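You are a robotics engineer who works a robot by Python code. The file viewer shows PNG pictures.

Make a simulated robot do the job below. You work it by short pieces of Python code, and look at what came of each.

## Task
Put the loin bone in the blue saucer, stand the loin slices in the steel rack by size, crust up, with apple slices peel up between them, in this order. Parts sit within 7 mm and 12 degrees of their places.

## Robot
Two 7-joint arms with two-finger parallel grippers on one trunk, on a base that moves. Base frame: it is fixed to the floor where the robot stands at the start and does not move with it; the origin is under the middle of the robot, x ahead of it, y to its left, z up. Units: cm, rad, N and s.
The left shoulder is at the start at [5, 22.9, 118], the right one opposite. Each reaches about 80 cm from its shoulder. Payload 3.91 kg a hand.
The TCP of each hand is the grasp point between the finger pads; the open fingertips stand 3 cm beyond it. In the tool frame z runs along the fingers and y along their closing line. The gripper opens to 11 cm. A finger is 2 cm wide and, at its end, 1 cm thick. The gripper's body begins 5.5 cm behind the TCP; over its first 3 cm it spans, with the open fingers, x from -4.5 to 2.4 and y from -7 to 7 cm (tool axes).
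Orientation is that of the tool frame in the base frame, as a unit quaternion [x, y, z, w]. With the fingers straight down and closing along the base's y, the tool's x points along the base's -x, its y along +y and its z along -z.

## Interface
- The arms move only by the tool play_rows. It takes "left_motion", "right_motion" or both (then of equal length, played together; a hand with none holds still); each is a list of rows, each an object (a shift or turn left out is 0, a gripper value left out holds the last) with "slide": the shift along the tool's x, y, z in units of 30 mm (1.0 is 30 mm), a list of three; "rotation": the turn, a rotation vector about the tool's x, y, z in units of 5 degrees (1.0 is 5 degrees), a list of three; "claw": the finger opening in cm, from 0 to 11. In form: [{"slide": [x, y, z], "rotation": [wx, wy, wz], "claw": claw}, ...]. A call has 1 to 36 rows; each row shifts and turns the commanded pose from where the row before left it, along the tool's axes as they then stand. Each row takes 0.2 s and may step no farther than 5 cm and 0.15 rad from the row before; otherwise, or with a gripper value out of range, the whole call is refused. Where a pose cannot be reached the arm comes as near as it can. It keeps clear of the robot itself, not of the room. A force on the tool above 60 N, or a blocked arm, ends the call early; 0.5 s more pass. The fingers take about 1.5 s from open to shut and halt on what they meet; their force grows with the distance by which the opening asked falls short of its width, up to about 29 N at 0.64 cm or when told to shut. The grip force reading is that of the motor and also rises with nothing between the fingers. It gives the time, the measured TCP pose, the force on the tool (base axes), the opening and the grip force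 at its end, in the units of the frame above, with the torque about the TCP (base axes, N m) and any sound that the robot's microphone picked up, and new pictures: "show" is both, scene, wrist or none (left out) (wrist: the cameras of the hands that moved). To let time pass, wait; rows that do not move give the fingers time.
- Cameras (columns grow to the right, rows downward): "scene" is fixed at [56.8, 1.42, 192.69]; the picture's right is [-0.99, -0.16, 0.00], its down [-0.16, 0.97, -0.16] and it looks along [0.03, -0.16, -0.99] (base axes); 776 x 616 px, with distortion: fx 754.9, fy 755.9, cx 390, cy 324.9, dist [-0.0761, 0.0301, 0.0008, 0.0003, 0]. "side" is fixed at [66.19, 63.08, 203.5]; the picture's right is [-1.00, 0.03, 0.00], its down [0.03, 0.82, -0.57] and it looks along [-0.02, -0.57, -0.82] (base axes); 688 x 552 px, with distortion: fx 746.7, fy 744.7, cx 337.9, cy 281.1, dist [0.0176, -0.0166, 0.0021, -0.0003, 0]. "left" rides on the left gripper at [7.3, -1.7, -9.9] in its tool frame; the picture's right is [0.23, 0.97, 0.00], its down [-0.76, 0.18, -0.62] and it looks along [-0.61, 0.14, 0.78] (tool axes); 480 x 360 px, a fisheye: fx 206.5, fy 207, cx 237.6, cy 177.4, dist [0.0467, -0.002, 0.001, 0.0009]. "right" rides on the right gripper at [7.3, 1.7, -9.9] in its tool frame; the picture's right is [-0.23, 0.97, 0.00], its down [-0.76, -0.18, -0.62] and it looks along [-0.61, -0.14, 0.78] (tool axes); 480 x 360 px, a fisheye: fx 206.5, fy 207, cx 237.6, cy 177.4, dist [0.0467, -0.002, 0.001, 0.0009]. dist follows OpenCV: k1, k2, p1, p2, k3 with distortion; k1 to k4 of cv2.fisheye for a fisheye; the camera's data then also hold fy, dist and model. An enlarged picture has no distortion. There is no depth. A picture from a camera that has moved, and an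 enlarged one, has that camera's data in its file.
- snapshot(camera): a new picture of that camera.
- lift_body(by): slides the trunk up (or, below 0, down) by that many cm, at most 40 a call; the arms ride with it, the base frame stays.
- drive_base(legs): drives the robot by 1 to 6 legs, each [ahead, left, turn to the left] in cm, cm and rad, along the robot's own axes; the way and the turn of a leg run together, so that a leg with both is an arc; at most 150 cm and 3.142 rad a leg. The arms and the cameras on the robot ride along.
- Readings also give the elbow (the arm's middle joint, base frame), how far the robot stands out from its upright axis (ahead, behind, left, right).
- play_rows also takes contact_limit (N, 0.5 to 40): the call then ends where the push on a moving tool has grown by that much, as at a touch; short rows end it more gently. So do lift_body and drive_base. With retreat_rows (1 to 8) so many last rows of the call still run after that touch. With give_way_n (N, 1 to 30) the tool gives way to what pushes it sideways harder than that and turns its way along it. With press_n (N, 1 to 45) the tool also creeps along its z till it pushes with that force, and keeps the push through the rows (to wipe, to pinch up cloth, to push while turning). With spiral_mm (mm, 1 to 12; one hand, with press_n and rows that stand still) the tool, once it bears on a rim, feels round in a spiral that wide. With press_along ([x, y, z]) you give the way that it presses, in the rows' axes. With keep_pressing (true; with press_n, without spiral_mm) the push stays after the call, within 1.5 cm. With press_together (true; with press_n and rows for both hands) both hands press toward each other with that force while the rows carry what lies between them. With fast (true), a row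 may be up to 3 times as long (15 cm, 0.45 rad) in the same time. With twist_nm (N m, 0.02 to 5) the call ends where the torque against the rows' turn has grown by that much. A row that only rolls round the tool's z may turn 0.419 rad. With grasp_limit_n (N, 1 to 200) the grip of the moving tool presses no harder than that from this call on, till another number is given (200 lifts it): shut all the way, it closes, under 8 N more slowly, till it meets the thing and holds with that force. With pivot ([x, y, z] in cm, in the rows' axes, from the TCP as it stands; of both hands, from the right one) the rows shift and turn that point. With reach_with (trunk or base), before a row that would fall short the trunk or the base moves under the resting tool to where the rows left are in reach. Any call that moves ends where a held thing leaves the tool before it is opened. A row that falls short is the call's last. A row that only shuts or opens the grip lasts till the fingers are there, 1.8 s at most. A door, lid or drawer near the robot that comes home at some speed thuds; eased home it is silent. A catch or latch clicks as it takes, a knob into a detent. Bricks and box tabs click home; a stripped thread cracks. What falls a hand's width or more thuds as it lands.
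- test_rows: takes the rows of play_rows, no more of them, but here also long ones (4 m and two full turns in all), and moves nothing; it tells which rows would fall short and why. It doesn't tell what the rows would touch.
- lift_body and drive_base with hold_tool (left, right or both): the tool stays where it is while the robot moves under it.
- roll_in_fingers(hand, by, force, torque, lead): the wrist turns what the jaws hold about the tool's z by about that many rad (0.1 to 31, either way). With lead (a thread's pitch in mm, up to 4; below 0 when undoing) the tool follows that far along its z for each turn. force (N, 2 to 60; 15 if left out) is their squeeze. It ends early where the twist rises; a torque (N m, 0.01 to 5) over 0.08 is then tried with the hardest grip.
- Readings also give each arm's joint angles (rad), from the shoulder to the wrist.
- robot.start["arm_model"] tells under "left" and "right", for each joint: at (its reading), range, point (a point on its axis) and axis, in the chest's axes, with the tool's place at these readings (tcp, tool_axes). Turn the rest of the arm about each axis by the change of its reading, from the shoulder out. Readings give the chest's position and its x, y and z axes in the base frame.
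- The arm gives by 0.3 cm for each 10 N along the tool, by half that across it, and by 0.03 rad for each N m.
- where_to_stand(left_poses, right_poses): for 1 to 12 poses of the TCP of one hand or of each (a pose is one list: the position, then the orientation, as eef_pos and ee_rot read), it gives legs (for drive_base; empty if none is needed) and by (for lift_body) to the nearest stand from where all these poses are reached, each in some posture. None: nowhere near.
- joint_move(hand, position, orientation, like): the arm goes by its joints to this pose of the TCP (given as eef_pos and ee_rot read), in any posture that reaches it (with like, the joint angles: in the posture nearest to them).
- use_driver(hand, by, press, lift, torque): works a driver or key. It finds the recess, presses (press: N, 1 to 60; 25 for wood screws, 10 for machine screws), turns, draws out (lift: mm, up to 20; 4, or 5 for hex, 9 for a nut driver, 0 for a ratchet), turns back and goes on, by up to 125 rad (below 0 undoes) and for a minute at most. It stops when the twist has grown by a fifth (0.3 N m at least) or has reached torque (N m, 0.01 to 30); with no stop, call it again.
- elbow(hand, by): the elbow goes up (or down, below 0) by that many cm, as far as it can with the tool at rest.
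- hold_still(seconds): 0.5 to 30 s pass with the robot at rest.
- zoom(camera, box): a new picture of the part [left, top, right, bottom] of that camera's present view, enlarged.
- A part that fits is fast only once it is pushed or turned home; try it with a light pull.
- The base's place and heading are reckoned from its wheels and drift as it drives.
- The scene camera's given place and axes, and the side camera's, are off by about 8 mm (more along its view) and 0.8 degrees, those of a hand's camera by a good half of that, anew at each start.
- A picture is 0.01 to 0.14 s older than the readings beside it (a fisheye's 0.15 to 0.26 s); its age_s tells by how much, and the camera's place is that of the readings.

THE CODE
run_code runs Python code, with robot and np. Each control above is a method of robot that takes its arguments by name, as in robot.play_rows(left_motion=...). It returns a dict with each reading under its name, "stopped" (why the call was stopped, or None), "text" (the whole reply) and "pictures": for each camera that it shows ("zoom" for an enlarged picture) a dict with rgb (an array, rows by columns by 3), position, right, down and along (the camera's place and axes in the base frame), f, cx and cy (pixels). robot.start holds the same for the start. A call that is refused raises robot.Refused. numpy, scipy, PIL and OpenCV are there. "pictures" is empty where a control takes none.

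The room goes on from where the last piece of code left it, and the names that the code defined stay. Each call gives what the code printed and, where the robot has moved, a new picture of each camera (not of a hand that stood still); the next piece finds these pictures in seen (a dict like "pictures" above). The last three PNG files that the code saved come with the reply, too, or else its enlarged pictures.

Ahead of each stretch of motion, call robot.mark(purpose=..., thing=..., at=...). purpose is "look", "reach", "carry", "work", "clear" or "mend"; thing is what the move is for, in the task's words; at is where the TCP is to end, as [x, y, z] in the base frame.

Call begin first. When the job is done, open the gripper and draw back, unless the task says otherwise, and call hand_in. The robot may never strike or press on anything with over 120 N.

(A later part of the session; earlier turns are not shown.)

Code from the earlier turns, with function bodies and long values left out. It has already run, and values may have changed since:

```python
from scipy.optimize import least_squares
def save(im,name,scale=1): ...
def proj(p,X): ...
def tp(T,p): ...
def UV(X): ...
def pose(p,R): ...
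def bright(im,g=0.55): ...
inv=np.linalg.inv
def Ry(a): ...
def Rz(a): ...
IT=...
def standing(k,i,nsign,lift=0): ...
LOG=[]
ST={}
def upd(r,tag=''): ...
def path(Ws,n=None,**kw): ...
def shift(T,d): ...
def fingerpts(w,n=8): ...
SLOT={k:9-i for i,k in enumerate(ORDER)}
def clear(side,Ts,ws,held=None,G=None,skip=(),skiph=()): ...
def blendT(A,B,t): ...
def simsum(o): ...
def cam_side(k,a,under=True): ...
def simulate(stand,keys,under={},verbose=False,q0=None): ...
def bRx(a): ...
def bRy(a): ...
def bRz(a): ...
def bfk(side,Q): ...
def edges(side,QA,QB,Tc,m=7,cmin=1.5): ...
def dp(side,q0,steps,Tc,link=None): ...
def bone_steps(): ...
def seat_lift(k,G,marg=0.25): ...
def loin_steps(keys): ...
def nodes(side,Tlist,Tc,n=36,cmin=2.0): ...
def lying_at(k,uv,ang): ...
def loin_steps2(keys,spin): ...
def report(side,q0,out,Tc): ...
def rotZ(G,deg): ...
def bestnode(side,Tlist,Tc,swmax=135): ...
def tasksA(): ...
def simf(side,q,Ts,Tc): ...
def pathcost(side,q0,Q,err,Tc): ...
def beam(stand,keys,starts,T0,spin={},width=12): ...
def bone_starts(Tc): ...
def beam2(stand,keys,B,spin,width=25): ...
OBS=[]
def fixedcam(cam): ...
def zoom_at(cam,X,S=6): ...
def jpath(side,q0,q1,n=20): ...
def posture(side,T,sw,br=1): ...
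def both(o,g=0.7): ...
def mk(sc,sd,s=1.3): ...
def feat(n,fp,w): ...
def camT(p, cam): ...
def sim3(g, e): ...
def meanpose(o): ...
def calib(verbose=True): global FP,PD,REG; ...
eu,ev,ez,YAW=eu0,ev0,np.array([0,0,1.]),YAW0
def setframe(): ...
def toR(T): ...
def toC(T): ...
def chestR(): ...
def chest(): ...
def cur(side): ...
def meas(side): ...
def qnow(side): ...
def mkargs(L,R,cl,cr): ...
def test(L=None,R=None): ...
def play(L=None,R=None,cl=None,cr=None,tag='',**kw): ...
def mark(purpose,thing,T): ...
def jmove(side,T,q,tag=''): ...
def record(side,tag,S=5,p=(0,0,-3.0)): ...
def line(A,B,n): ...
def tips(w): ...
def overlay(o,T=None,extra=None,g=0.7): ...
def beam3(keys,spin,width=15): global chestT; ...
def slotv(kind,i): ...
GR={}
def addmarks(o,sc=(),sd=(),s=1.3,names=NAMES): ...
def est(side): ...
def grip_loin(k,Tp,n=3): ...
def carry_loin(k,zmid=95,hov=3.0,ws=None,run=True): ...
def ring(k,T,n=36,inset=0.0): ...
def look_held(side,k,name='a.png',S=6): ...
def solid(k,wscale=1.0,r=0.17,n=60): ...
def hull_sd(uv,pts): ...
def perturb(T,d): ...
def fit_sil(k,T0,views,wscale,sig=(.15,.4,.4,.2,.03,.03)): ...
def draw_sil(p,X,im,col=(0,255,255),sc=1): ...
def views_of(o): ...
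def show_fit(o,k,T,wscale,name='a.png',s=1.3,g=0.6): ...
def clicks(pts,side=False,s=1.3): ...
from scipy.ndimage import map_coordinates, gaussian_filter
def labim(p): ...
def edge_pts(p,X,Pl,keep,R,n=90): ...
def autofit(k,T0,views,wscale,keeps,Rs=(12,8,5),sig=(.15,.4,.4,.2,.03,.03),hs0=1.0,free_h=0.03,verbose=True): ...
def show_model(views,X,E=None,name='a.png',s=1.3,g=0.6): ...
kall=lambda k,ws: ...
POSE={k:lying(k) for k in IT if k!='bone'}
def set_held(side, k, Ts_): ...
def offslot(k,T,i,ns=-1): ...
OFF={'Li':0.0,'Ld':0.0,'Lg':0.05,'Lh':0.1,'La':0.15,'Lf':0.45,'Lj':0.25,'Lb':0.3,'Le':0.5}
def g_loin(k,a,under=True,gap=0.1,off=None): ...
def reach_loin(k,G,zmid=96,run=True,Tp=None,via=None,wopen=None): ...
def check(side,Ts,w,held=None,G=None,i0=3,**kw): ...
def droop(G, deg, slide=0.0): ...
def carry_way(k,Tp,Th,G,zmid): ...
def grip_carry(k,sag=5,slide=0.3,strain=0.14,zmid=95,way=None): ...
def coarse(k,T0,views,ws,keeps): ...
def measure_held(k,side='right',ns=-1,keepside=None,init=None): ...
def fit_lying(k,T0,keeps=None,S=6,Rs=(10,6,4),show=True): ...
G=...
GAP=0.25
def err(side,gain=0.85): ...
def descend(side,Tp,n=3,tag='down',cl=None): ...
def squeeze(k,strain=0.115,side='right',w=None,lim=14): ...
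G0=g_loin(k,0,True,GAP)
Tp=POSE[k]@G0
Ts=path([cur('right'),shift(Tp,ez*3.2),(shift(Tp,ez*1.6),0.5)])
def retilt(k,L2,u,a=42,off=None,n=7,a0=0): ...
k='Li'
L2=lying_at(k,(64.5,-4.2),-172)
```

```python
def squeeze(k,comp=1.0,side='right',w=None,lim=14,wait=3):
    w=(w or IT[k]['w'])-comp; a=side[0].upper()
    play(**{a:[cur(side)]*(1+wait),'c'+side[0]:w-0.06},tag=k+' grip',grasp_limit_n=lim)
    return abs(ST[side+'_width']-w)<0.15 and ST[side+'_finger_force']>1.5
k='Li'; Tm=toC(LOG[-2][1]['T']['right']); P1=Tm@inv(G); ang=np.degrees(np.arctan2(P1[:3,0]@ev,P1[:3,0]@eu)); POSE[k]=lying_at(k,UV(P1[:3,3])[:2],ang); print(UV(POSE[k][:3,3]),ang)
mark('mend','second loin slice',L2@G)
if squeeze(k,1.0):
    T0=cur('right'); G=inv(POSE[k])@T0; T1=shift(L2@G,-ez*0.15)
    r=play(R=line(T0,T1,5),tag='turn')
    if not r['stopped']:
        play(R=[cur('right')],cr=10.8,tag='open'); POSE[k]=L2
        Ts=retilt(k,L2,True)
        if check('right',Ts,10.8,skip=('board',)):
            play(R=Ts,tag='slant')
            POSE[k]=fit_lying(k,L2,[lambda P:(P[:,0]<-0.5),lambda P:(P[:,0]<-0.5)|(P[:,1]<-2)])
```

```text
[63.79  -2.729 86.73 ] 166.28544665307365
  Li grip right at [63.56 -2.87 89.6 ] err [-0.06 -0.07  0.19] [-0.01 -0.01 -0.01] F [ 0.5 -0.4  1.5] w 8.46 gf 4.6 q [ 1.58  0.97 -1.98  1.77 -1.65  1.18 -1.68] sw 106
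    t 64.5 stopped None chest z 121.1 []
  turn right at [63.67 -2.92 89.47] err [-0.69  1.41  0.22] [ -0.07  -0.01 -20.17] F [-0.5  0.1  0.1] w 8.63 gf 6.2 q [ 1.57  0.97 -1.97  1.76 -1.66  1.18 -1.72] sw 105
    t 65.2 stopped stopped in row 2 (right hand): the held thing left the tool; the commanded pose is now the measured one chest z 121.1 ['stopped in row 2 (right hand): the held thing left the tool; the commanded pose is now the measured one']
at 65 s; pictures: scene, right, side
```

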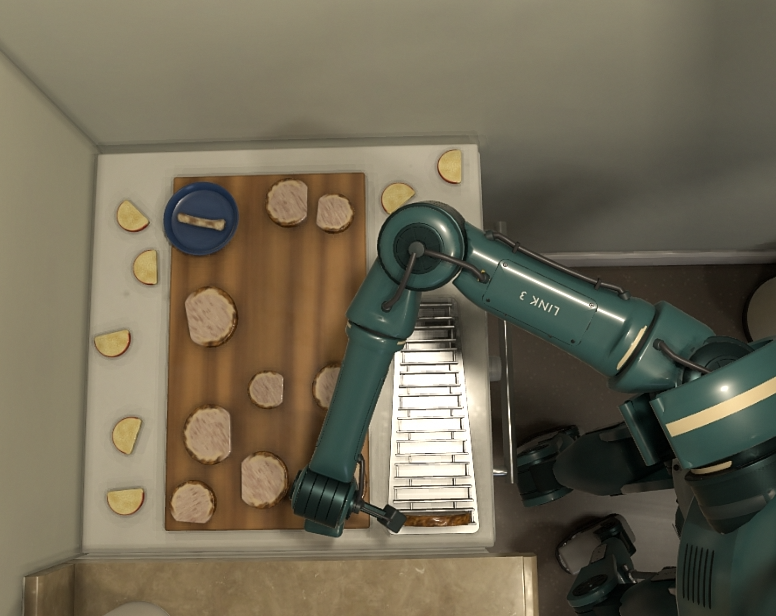

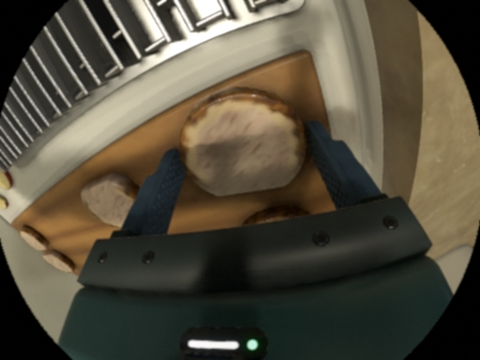

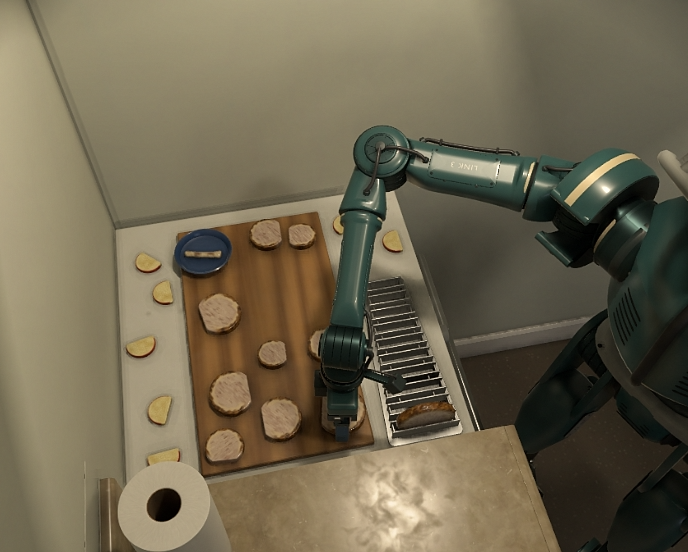

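```python
z=robot.zoom(camera='right',box=[150,70,340,215])['pictures']['zoom']; save(bright(z['rgb']),'b.png',2)
o=record('right','Li held',6,p=(0,0,2)); save(both(o),'a.png',1.3)
for i in range(3):
    r=upd(robot.hold_still(seconds=0.5),'still'); print(r['t'],r['right_width'],r['right_finger_force'],UV(r['right_contact_force']).round(1),r['right_torque'],r['stopped'])
print(r['text'])
```

```text
65.8 8.48 2.5 [ 0.6  0.6 -0.4] [0.01, 0.04, -0.01] None
66.3 8.48 2.3 [ 0.2 -0.5  0.1] [-0.02, -0.01, 0.01] None
66.8 8.48 2.4 [ 0.  -1.   0.5] [0.01, 0.02, -0.03] None
t: 66.8
left_eef_pos: [32.23, 44.37, 101.18]
left_ee_rot: [0.961, -0.161, 0.222, 0.037]
left_contact_force: [-0.5, 0.2, -0.1]
left_mean force: [-0.12, -0.01, 0.18]
left_torque: [0.01, 0.0, 0.01]
left_width: 11.0
left_finger_force: 0.1
left_joint angles: [1.667, 1.162, -1.787, 2.297, -1.738, 1.007, 0.246]
left_elbow: [-2.53, 60.24, 121.89]
right_eef_pos: [63.25, 8.99, 89.71]
right_ee_rot: [0.013, 1.0, -0.001, 0.001]
right_contact_force: [0.2, -1.0, 0.5]
right_mean force: [-0.07, -0.23, -0.28]
right_torque: [0.01, 0.02, -0.03]
right_width: 8.48
right_finger_force: 2.4
right_joint angles: [1.574, 0.972, -1.974, 1.765, -1.655, 1.18, -1.716]
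right_elbow: [56.57, -18.17, 120.41]
trunk travel left (down, up): [-43.1, 7.2]
robot x, y, heading: [9.94, 7.91, 0.593]
stands out: [49.8, 29.5, 56.8, 54.5]
chest position: [10.11, 8.04, 121.1]
chest axes: [[0.8296, 0.5583, 0.0], [-0.5583, 0.8296, 0.0], [0.0, 0.0, 1.0]]
stops so far: 1
at 67 s; pictures: scene, side, b.png, a.png
```

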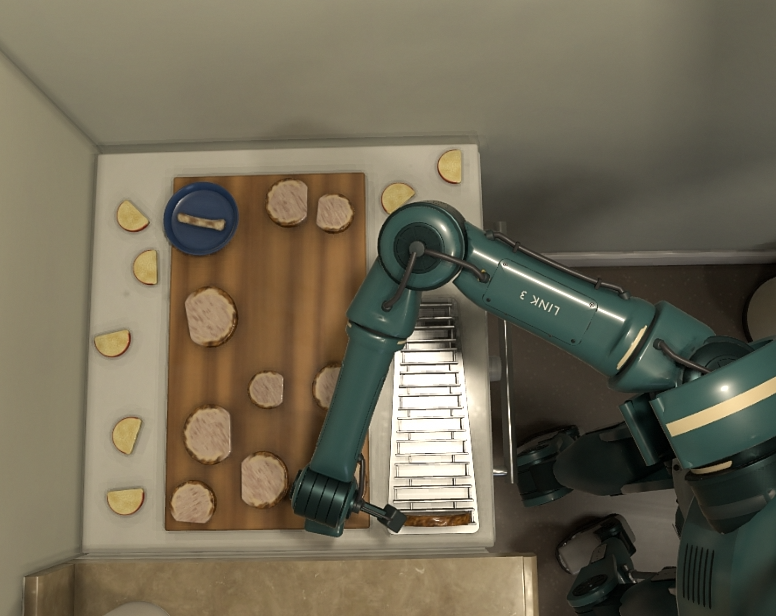

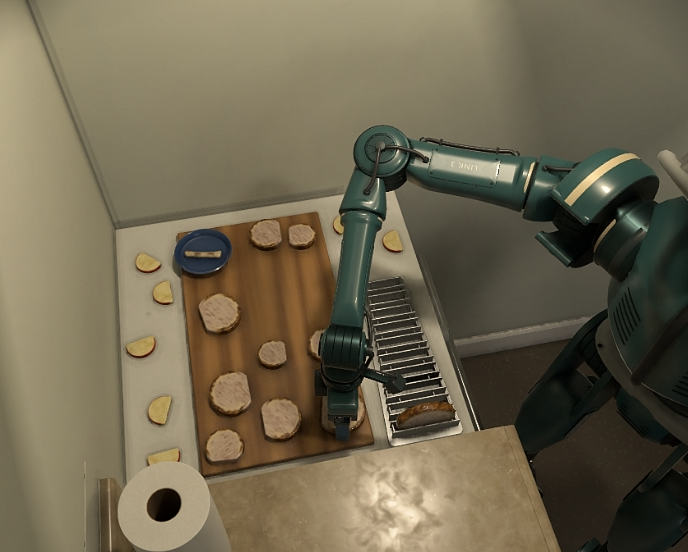

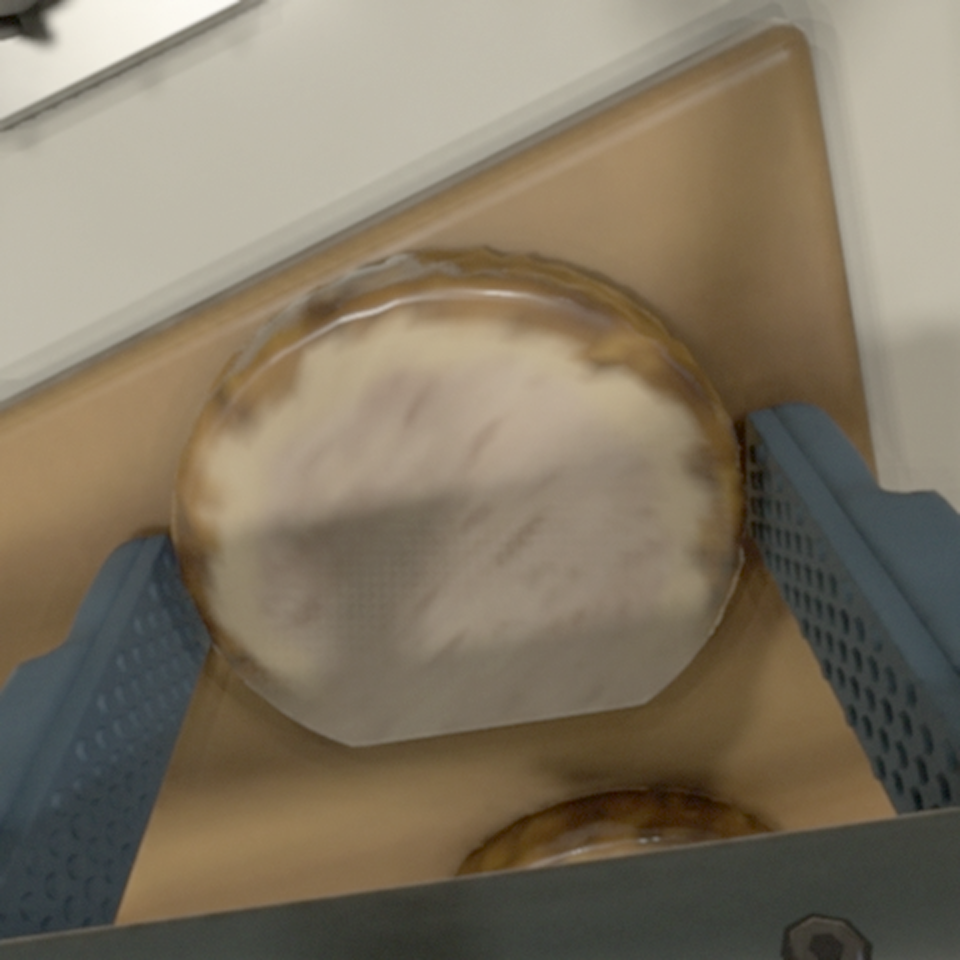

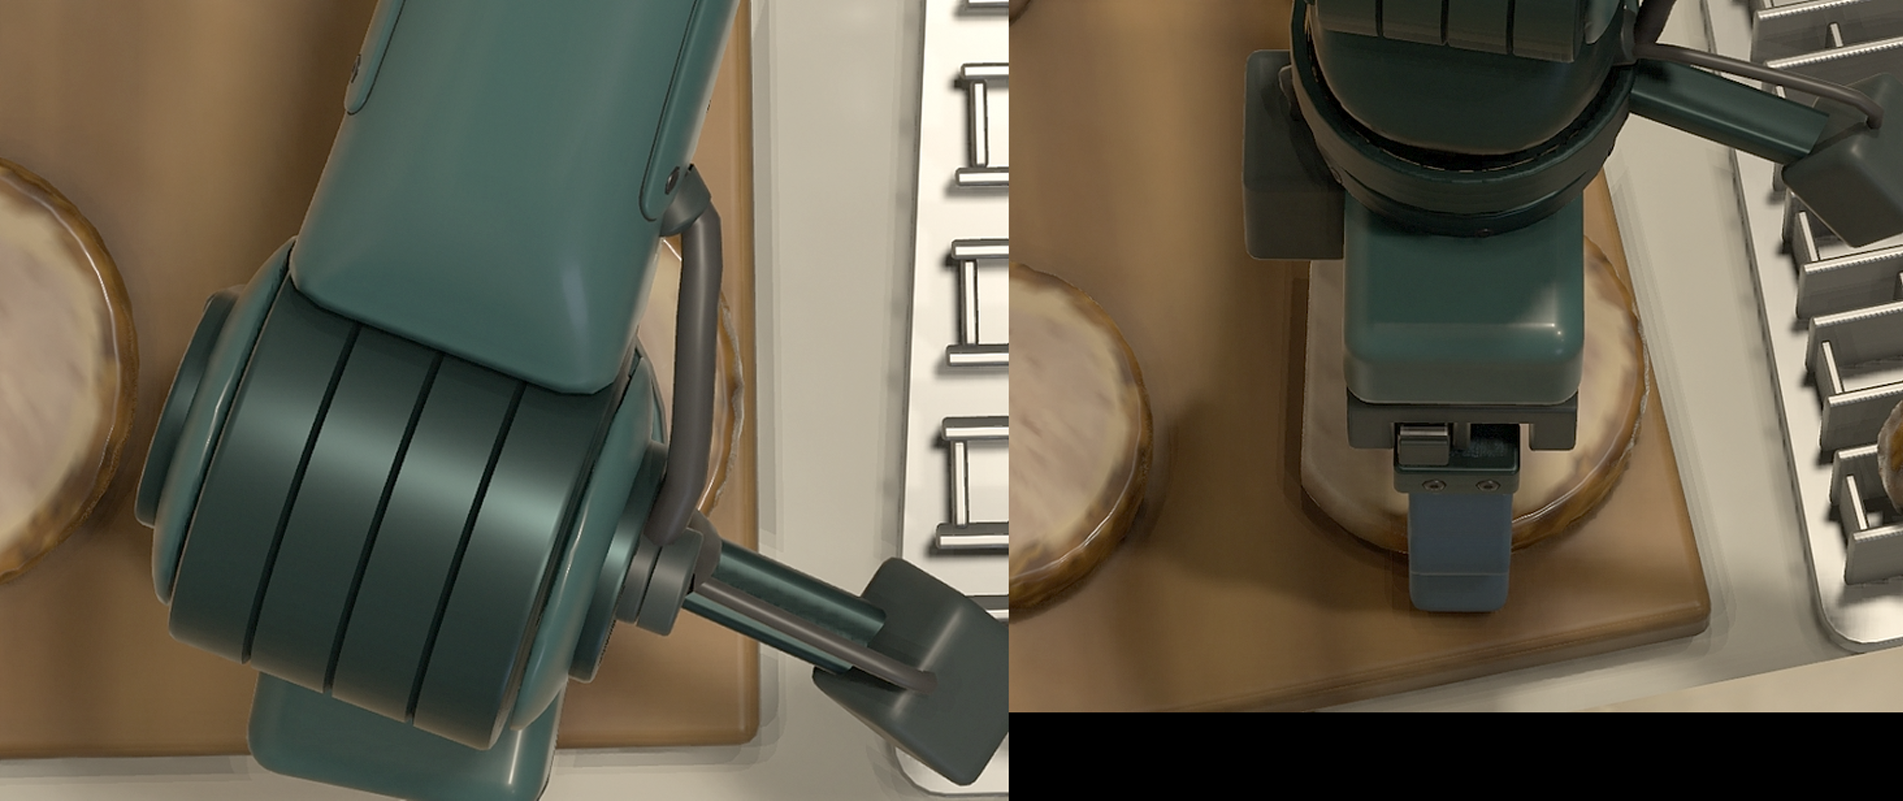

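```python
k='Li'
r=play(R=[cur('right')],cr=0,tag='force hold',grasp_limit_n=6)
T1=shift(L2@G,-ez*0.15)
r=play(R=line(cur('right'),T1,5),tag='turn')
r=upd(robot.hold_still(seconds=0.5),'still'); print(r['t'],r['right_width'],r['right_finger_force'],UV(r['right_contact_force']).round(1))
z=robot.zoom(camera='right',box=[150,70,340,215])['pictures']['zoom']; save(bright(z['rgb']),'b.png',2)
```

```text
force hold right at [63.64 -2.92 89.47] err [-0.04  0.   -0.  ] [0.03 0.08 0.05] F [ 0.   0.2 -0.4] w 8.33 gf 3.4 q [ 1.57  0.97 -1.97  1.76 -1.66  1.18 -1.72] sw 105
    t 67.5 stopped None chest z 121.1 []
  turn right at [64.36 -4.27 89.46] err [-0.01  0.06  0.21] [0.18 0.01 0.17] F [-0.1  0.5  2.4] w 8.18 gf 3.6 q [ 1.57  1.   -1.97  1.75 -1.65  1.18 -2.12] sw 105
    t 69.0 stopped None chest z 121.1 []
69.5 8.18 4.1 [0.9 0.4 2.7]
at 69 s; pictures: scene, right, side, b.png
```

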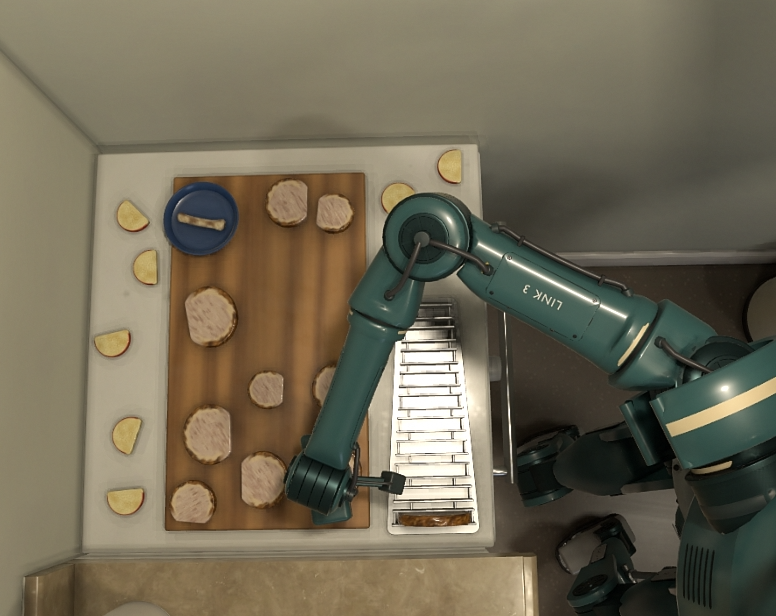

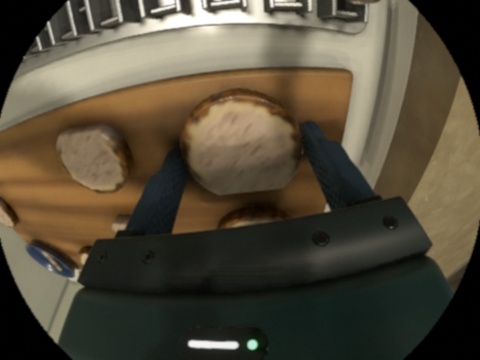

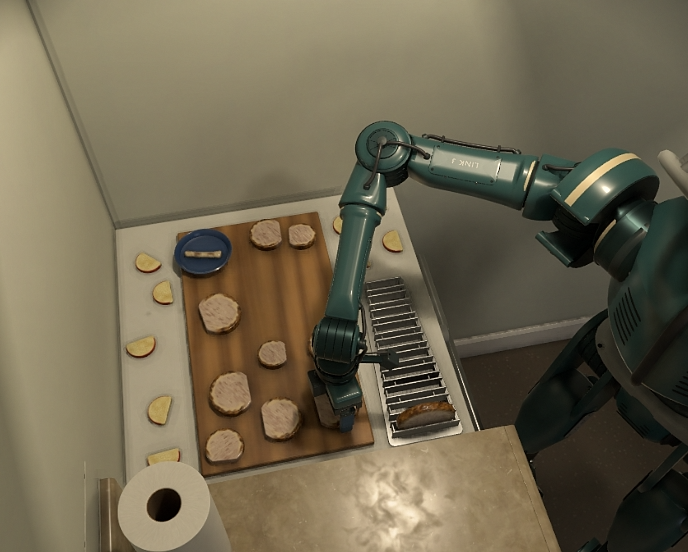

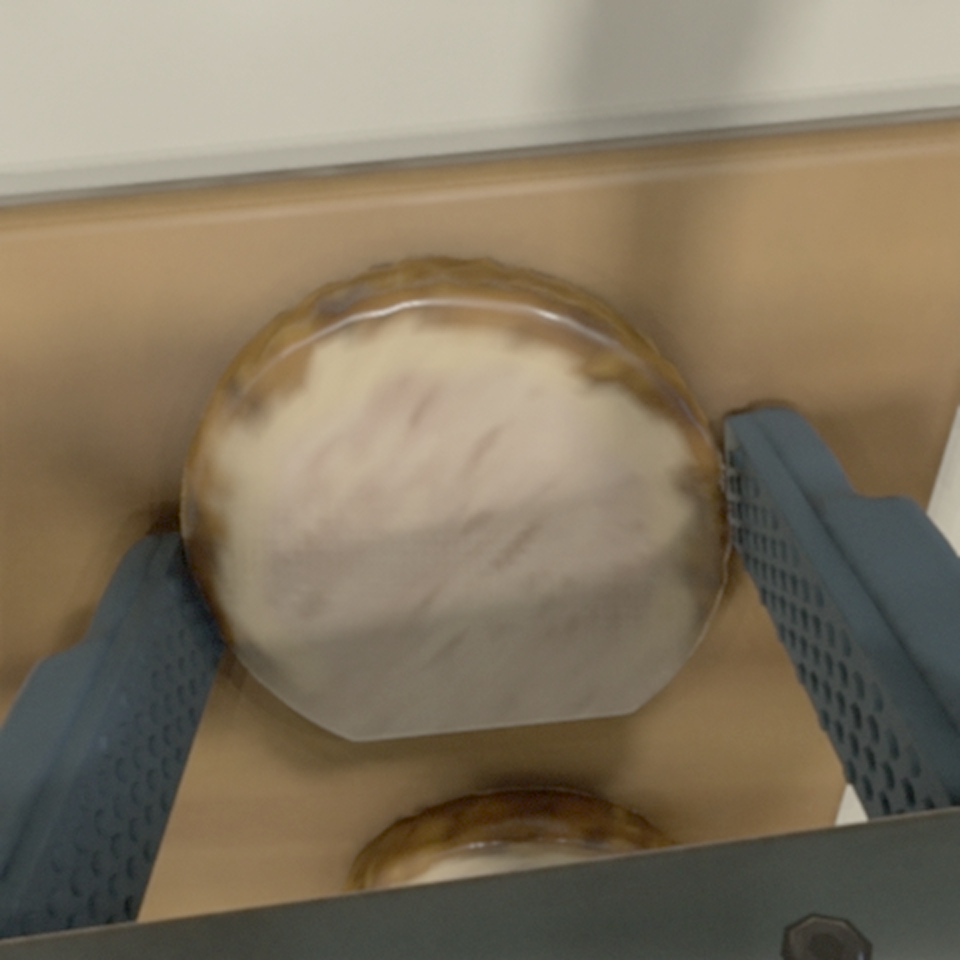

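```python
k='Li'
play(R=[cur('right')],cr=10.8,tag='open'); POSE[k]=L2
Ts=retilt(k,L2,True)
if check('right',Ts,10.8,skip=('board',)):
    mark('reach','second loin slice',Ts[-1]); play(R=Ts,tag='slant')
    POSE[k]=fit_lying(k,L2,[lambda P:(P[:,0]<-0.5),lambda P:(P[:,0]<-0.5)|(P[:,1]<-2)])
```

```text
open right at [64.38 -4.29 89.4 ] err [0.02 0.04 0.15] [0.18 0.08 0.12] F [-0.4 -0.3 -0.1] w 10.77 gf 0.1 q [ 1.57  1.   -1.97  1.75 -1.65  1.17 -2.12] sw 105
    t 70.2 stopped None chest z 121.1 []
  n 7 step [0.3  0.12] err 0.0 lim j5 0.02 room 11.6 dq 0.21 sw 106 [ 1.43  1.14 -2.07  2.19 -2.84  1.15 -1.34]
   [('Li', 0.65, 3), ('Lf', 1.85, 6), ('room', 1.88, 6), ('rack', 2.54, 6)] every row is in reach
  slant right at [63.1  -4.42 89.6 ] err [-0.   -0.02  0.12] [ 0.11  0.15 -0.03] F [0.2 0.3 0.1] w 10.77 gf 0.1 q [ 1.45  1.15 -2.09  2.2  -2.83  1.14 -1.34] sw 106
    t 72.0 stopped None chest z 120.8 []
  shift [-0.04 -0.11 -0.06] turn [-0.   0.  -3.3] h,t scale 0.993 0.702 n [41, 49] inliers 0.91
  Li [64.46 -4.31 86.67] -175.3
at 72 s; pictures: scene, right, side, a.png
```

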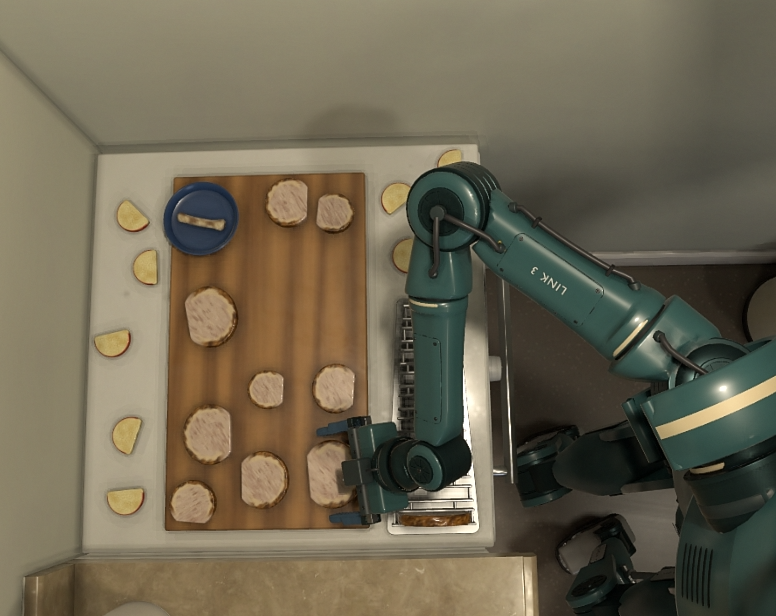

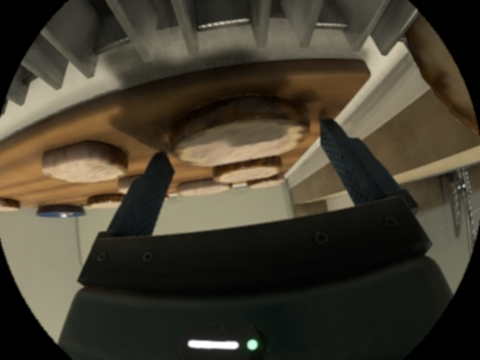

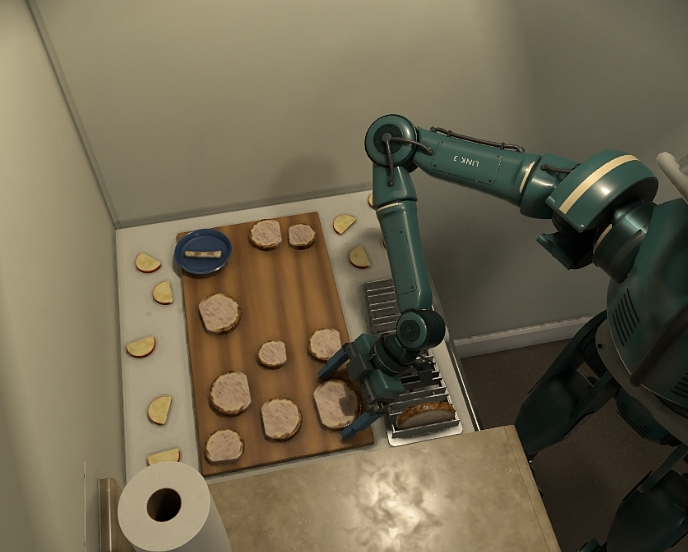

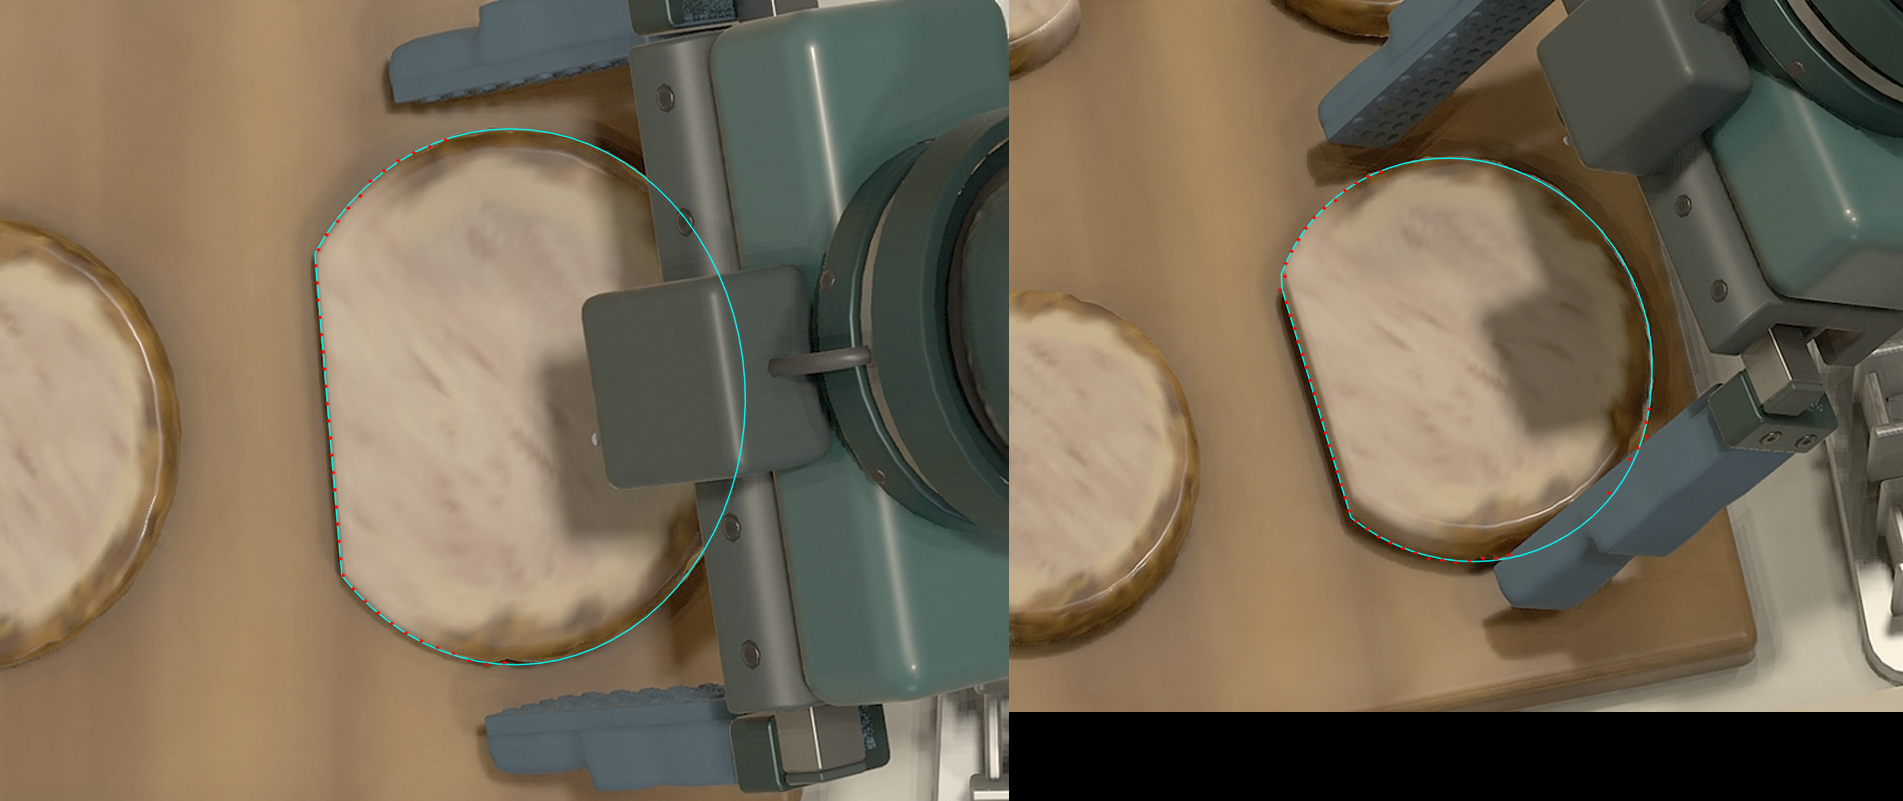

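```python
def spose(p,yaw,tilt): return pose(p,Rz(YAW+np.radians(yaw))@Ry(-np.radians(tilt)))
def carry_way2(k,G,hov,zmid,yawend=None,pull=0.0,prof=None):
    S0=POSE[k]; y0=np.degrees(np.arctan2(S0[:3,0]@ev,S0[:3,0]@eu)); ye=yawend if yawend is not None else 90+360*round((y0-90)/360)
    p0=S0[:3,3]; pe=standing(k,SLOT[k],-1,hov)[:3,3]; Ws=[cur('right')]; d=IT[k]['d']
    side_=-ev*(1 if UV(p0)[1]>UV(pe)[1]-6 else 0)
    for f,fy,tl,z,sv,sl in (prof or [(0,0,8,p0[2]+1.2,0,0.8),(0.06+pull,0.05,36,p0[2]+1.6+d*0.62,0,1),(0.3+pull,0.35,64,zmid-1,0.6,1),(0.78,0.78,84,zmid,1.4,1),(1,1,90,pe[2]+0.7,0.25,1)]):
        p=p0*(1-f)+pe*f+side_*sv; p[2]=z; Ws.append((spose(p,y0+(ye-y0)*fy,tl)@G,sl))
    return Ws+[(spose(pe,ye,90)@G,0.6)]
def grip_carry(k,sag=2,slide=0.1,zmid=93.5,lim=7,hov=0.8,**kw):
    G=inv(POSE[k])@est('right'); Gi=inv(G); Gi[1,3]=0; G0=inv(Gi); print('   centre in tool',Gi[:3,3].round(2),'lowest',tp(meas('right'),fingerpts(9,2))[:,2].min().round(2))
    GR[k]=G=droop(G0,sag,slide); Ts=path(carry_way2(k,G,2.33+hov,zmid,**kw),va=0.135,blend=0.7)
    if not check('right',Ts,IT[k]['w']*0.87,k,G,skip=('board',),skiph=('board',)): return False
    play(R=[cur('right')],cr=0,tag=k+' grip',grasp_limit_n=lim)
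    for i in range(3):
        if ST['right_width']<0.9*IT[k]['w']: break
        play(R=[cur('right')]*3,tag='wait')
    if ST['right_finger_force']<2.5 or not 0.72<ST['right_width']/IT[k]['w']<0.93: return False
    mark('carry','loin slice',standing(k,SLOT[k],-1,0.5)@G); r=play(R=Ts,tag=k+' carry'); return not r['stopped']
k='Li'
r=descend('right',POSE[k]@g_loin(k,42,True,GAP+0.03),2)
if grip_carry(k): Tf=measure_held(k)
```

```text
down right at [62.92 -4.43 89.17] err [-0.13 -0.02  0.06] [0.33 0.14 0.19] F [ 0.7  1.  -0.9] w 10.77 gf 0.0 q [ 1.43  1.12 -2.08  2.19 -2.82  1.19 -1.28] sw 106
    t 72.8 stopped None chest z 120.8 []
   centre in tool [0.5 0.  2.8] lowest 86.23
  n 22 step [1.54 0.14] err 0.0 lim j5 0.06 room 5.6 dq 0.23 sw 108 [ 1.4   1.61 -2.02  2.24 -1.07  0.42 -1.15]
   [('held/rack', 0.8, 21), ('held/Lc', 1.8, 21), ('Lc', 2.1, 21), ('held/room', 2.26, 3)] every row is in reach
  Li grip right at [62.98 -4.43 89.18] err [-0.07 -0.03  0.07] [-0.16  0.08  0.07] F [ 0.4 -0.8  0.3] w 9.22 gf 2.9 q [ 1.44  1.12 -2.08  2.19 -2.82  1.2  -1.29] sw 106
    t 74.2 stopped None chest z 120.8 []
  wait right at [62.96 -4.46 89.15] err [-0.09 -0.06  0.04] [-0.24  0.05  0.06] F [-0.2 -0.5 -0.2] w 8.71 gf 4.7 q [ 1.43  1.11 -2.08  2.19 -2.82  1.2  -1.29] sw 106
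    t 75.0 stopped None chest z 120.8 []
  wait right at [62.92 -4.44 89.17] err [-0.13 -0.04  0.06] [-0.16  0.06  0.08] F [-1.4 -0.9  0.4] w 8.36 gf 4.5 q [ 1.43  1.12 -2.08  2.19 -2.82  1.2  -1.29] sw 106
    t 75.7 stopped None chest z 120.8 []
  Li carry right at [50.62 -3.91 92.92] err [ 0.12 -0.13 -0.09] [ 0.14 -0.2   0.18] F [ 0.6  0.3 -1.4] w 8.04 gf 5.1 q [ 1.28  1.6  -1.91  2.22 -1.03  0.4  -1.21] sw 110
    t 80.4 stopped None chest z 121.3 []
  shift [ 0.11 -0.11  0.63] turn [-3.9 -0.1 -0.2] h,t scale 1.014 0.71 n [76, 37] inliers 0.91
  centre off [0.11 0.04 3.46] tilt [ 0.1 -0.1 -0.2] bottom off u,v [0.12 0.05] above dividers 1.13
at 80 s; pictures: scene, right, side, a.png
```

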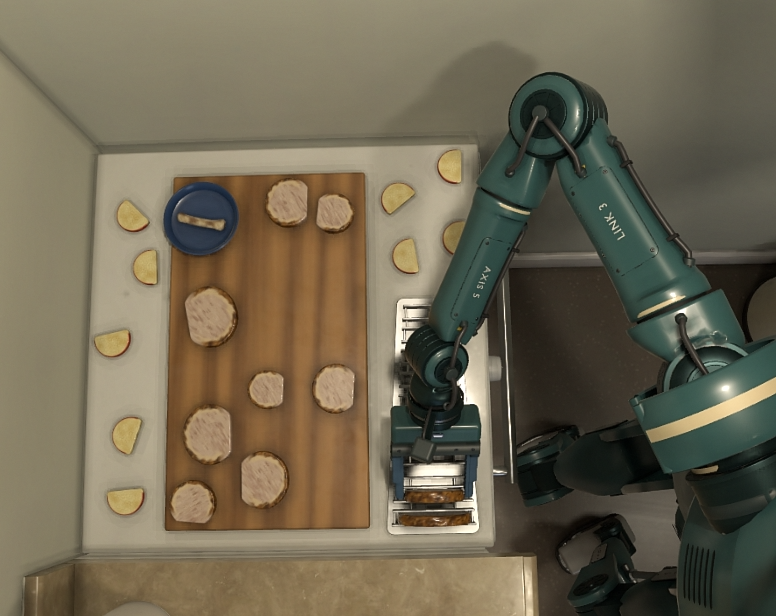

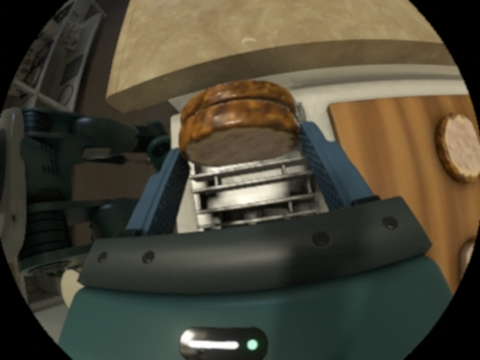

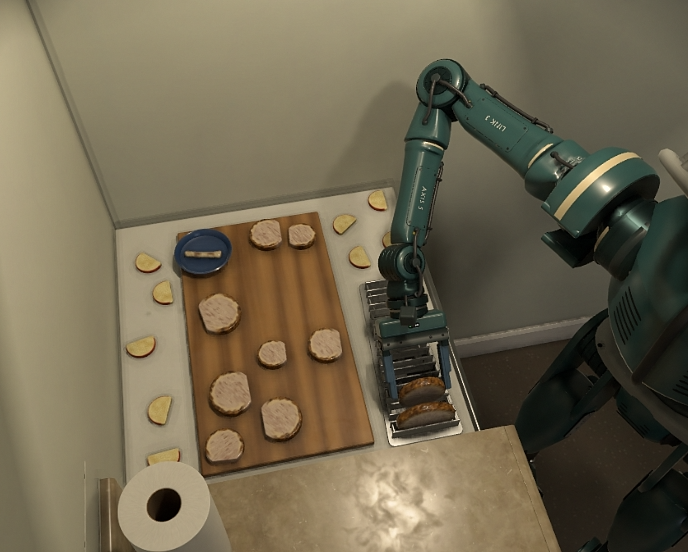

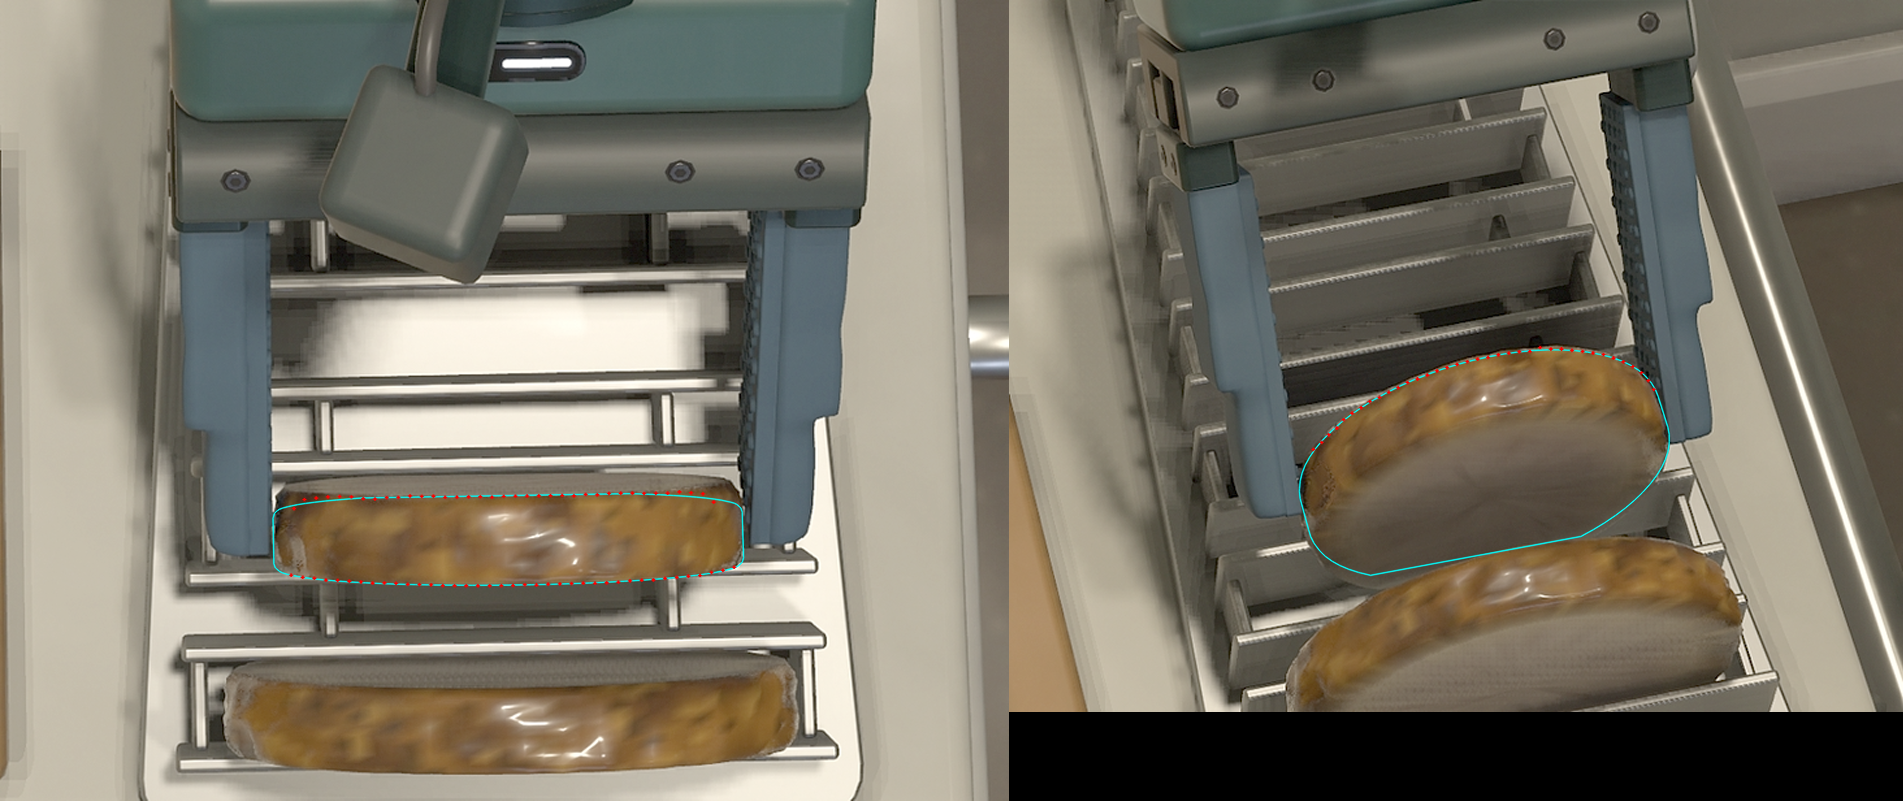

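```python
def autofit(k,T0,views,wscale,keeps,Rs=(12,8,5),sig=(.15,.4,.4,.2,.03,.03),hs0=1.0,free_h=0.03,verbose=True,free_t=0.002,r=0.17):
    P0=solid(k,wscale,r); d=np.zeros(8); Sg=np.r_[sig,free_h,free_t]
    model=lambda d:tp(perturb(T0,d),P0*[hs0+d[6],1,1+d[7]])
    for R in Rs:
        E=[edge_pts(p,model(d),P0,kp,R) for p,kp in zip(views,keeps)]
        raw=lambda d:np.concatenate([hull_sd(proj(p,model(d)),e) for p,e in zip(views,E) if len(e)])
        def f(d):
            r_=raw(d)/1.5; return np.r_[np.sign(r_)*np.sqrt(np.log1p(r_**2)),d/Sg]
        d=least_squares(f,d,x_scale=[1,1,1,.2,.2,.2,.2,.5]).x
    if verbose: print('  shift',d[:3].round(2),'turn',np.degrees(d[3:6]).round(1),'h,t scale',(hs0+d[6]).round(3),(1+d[7]).round(3),'n',[len(e) for e in E],'inliers %.2f'%(abs(raw(d))<1.8).mean())
    autofit.score=(abs(raw(d))<1.5).sum()
    return perturb(T0,d),model(d),E,hs0+d[6]
def measure_held(k,side='right',ns=-1,keepside=None,inits=None,new=True):
    o=record(side,k+' over slot',6,p=(0,0,0.5)) if new else OBS[-1]; V=views_of(o); ws=ST[side+'_width']/IT[k]['w']-0.01
    keeps=[kall(k,ws),keepside or kall(k,ws)]; T0=toC(meanpose(o))@inv(GR[k]); best=None
    for tl in (inits or (0,-3,3,-6)):
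        out=autofit(k,perturb(T0,[0,0,0,np.radians(tl),0,0]),V,ws,keeps,Rs=(9,6,4),hs0=1.0,free_h=0.01,sig=(.15,.3,.3,.1,.02,.03),verbose=False)
        if best is None or autofit.score>best[0]: best=(autofit.score,out)
    Tf,X,E,hs=best[1]; print('  inliers',best[0],'of',sum(map(len,E)),'hs %.3f'%hs); show_model(V,X,E); offslot(k,Tf,SLOT[k],ns); return Tf
Tf=measure_held('Li',new=False)
```

```text
inliers 112 of 144 hs 0.988
  centre off [ 0.01 -0.17  2.87] tilt [-1.   1.1  0.3] bottom off u,v [-0.06 -0.23] above dividers 0.54
at 80 s; pictures: a.png
```

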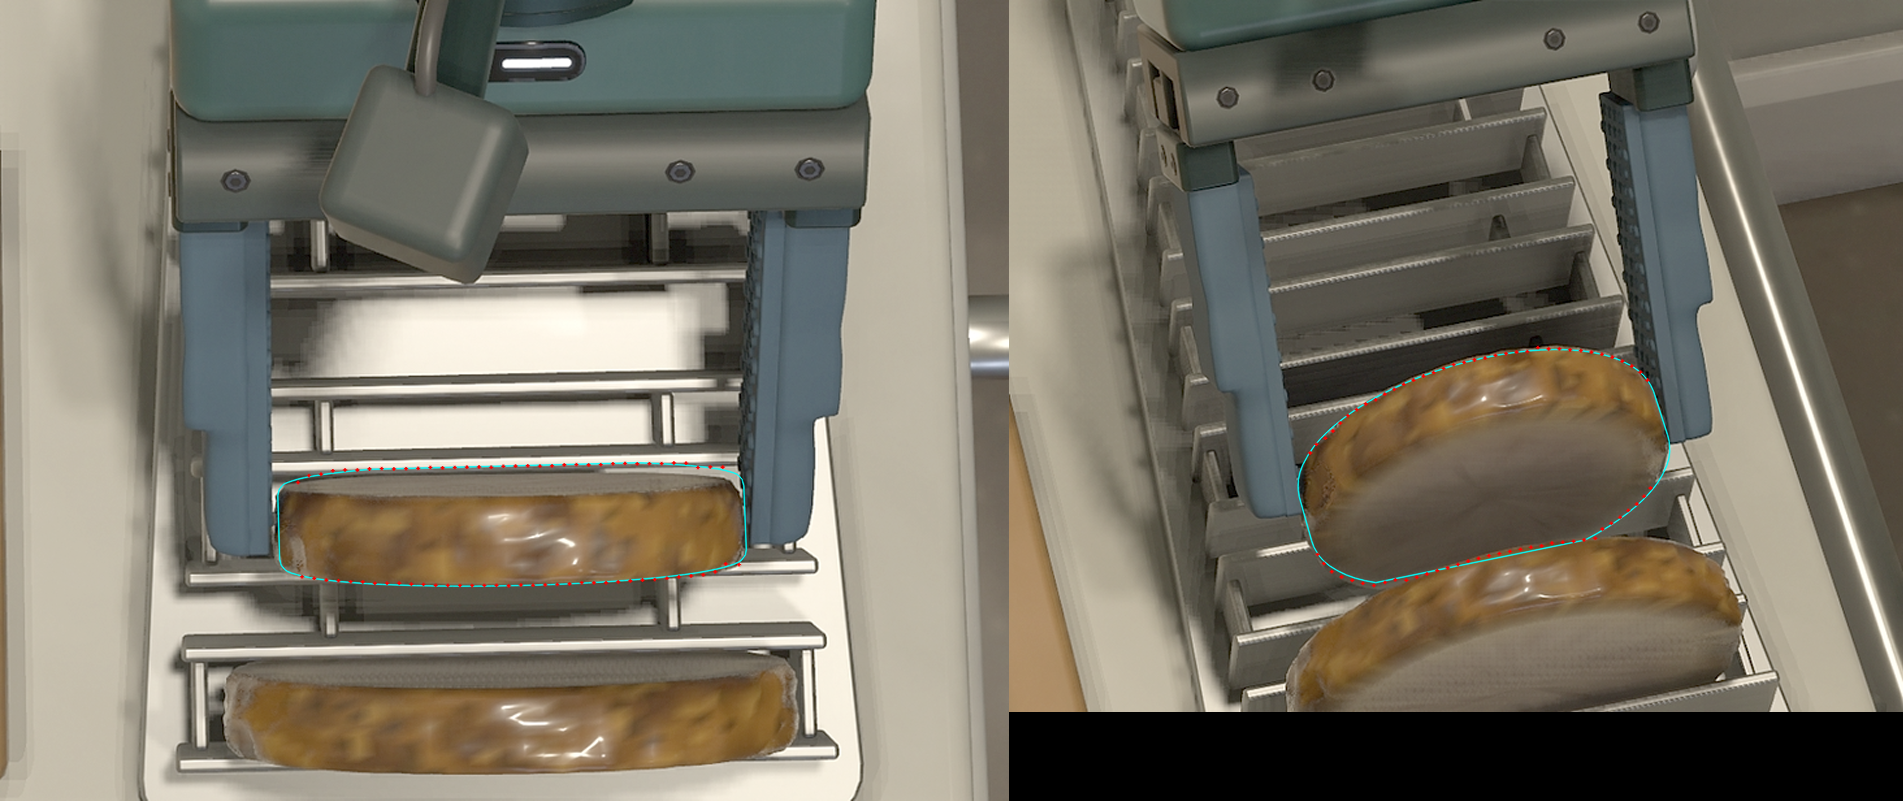

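```python
V=views_of(OBS[-1]); p=V[0]; f=np.log(p['rgb'].astype(np.float32)+6); rg=gaussian_filter(f[...,0]-f[...,1],1.0)
a=bright(p['rgb'][320:480,180:600],0.7); b=np.repeat(np.clip((rg[320:480,180:600]-0.02)/0.14*255,0,255).astype(np.uint8)[...,None],3,2)
save(np.vstack([a,b]),'a.png',3.5)
p=V[1]; f=np.log(p['rgb'].astype(np.float32)+6); rg=gaussian_filter(f[...,0]-f[...,1],1.0)
a=bright(p['rgb'][250:470,200:540],0.55); b=np.repeat(np.clip((rg[250:470,200:540]-0.02)/0.2*255,0,255).astype(np.uint8)[...,None],3,2)
save(np.hstack([a,b]),'b.png',2.5)
```

```text
at 80 s; pictures: a.png, b.png
```

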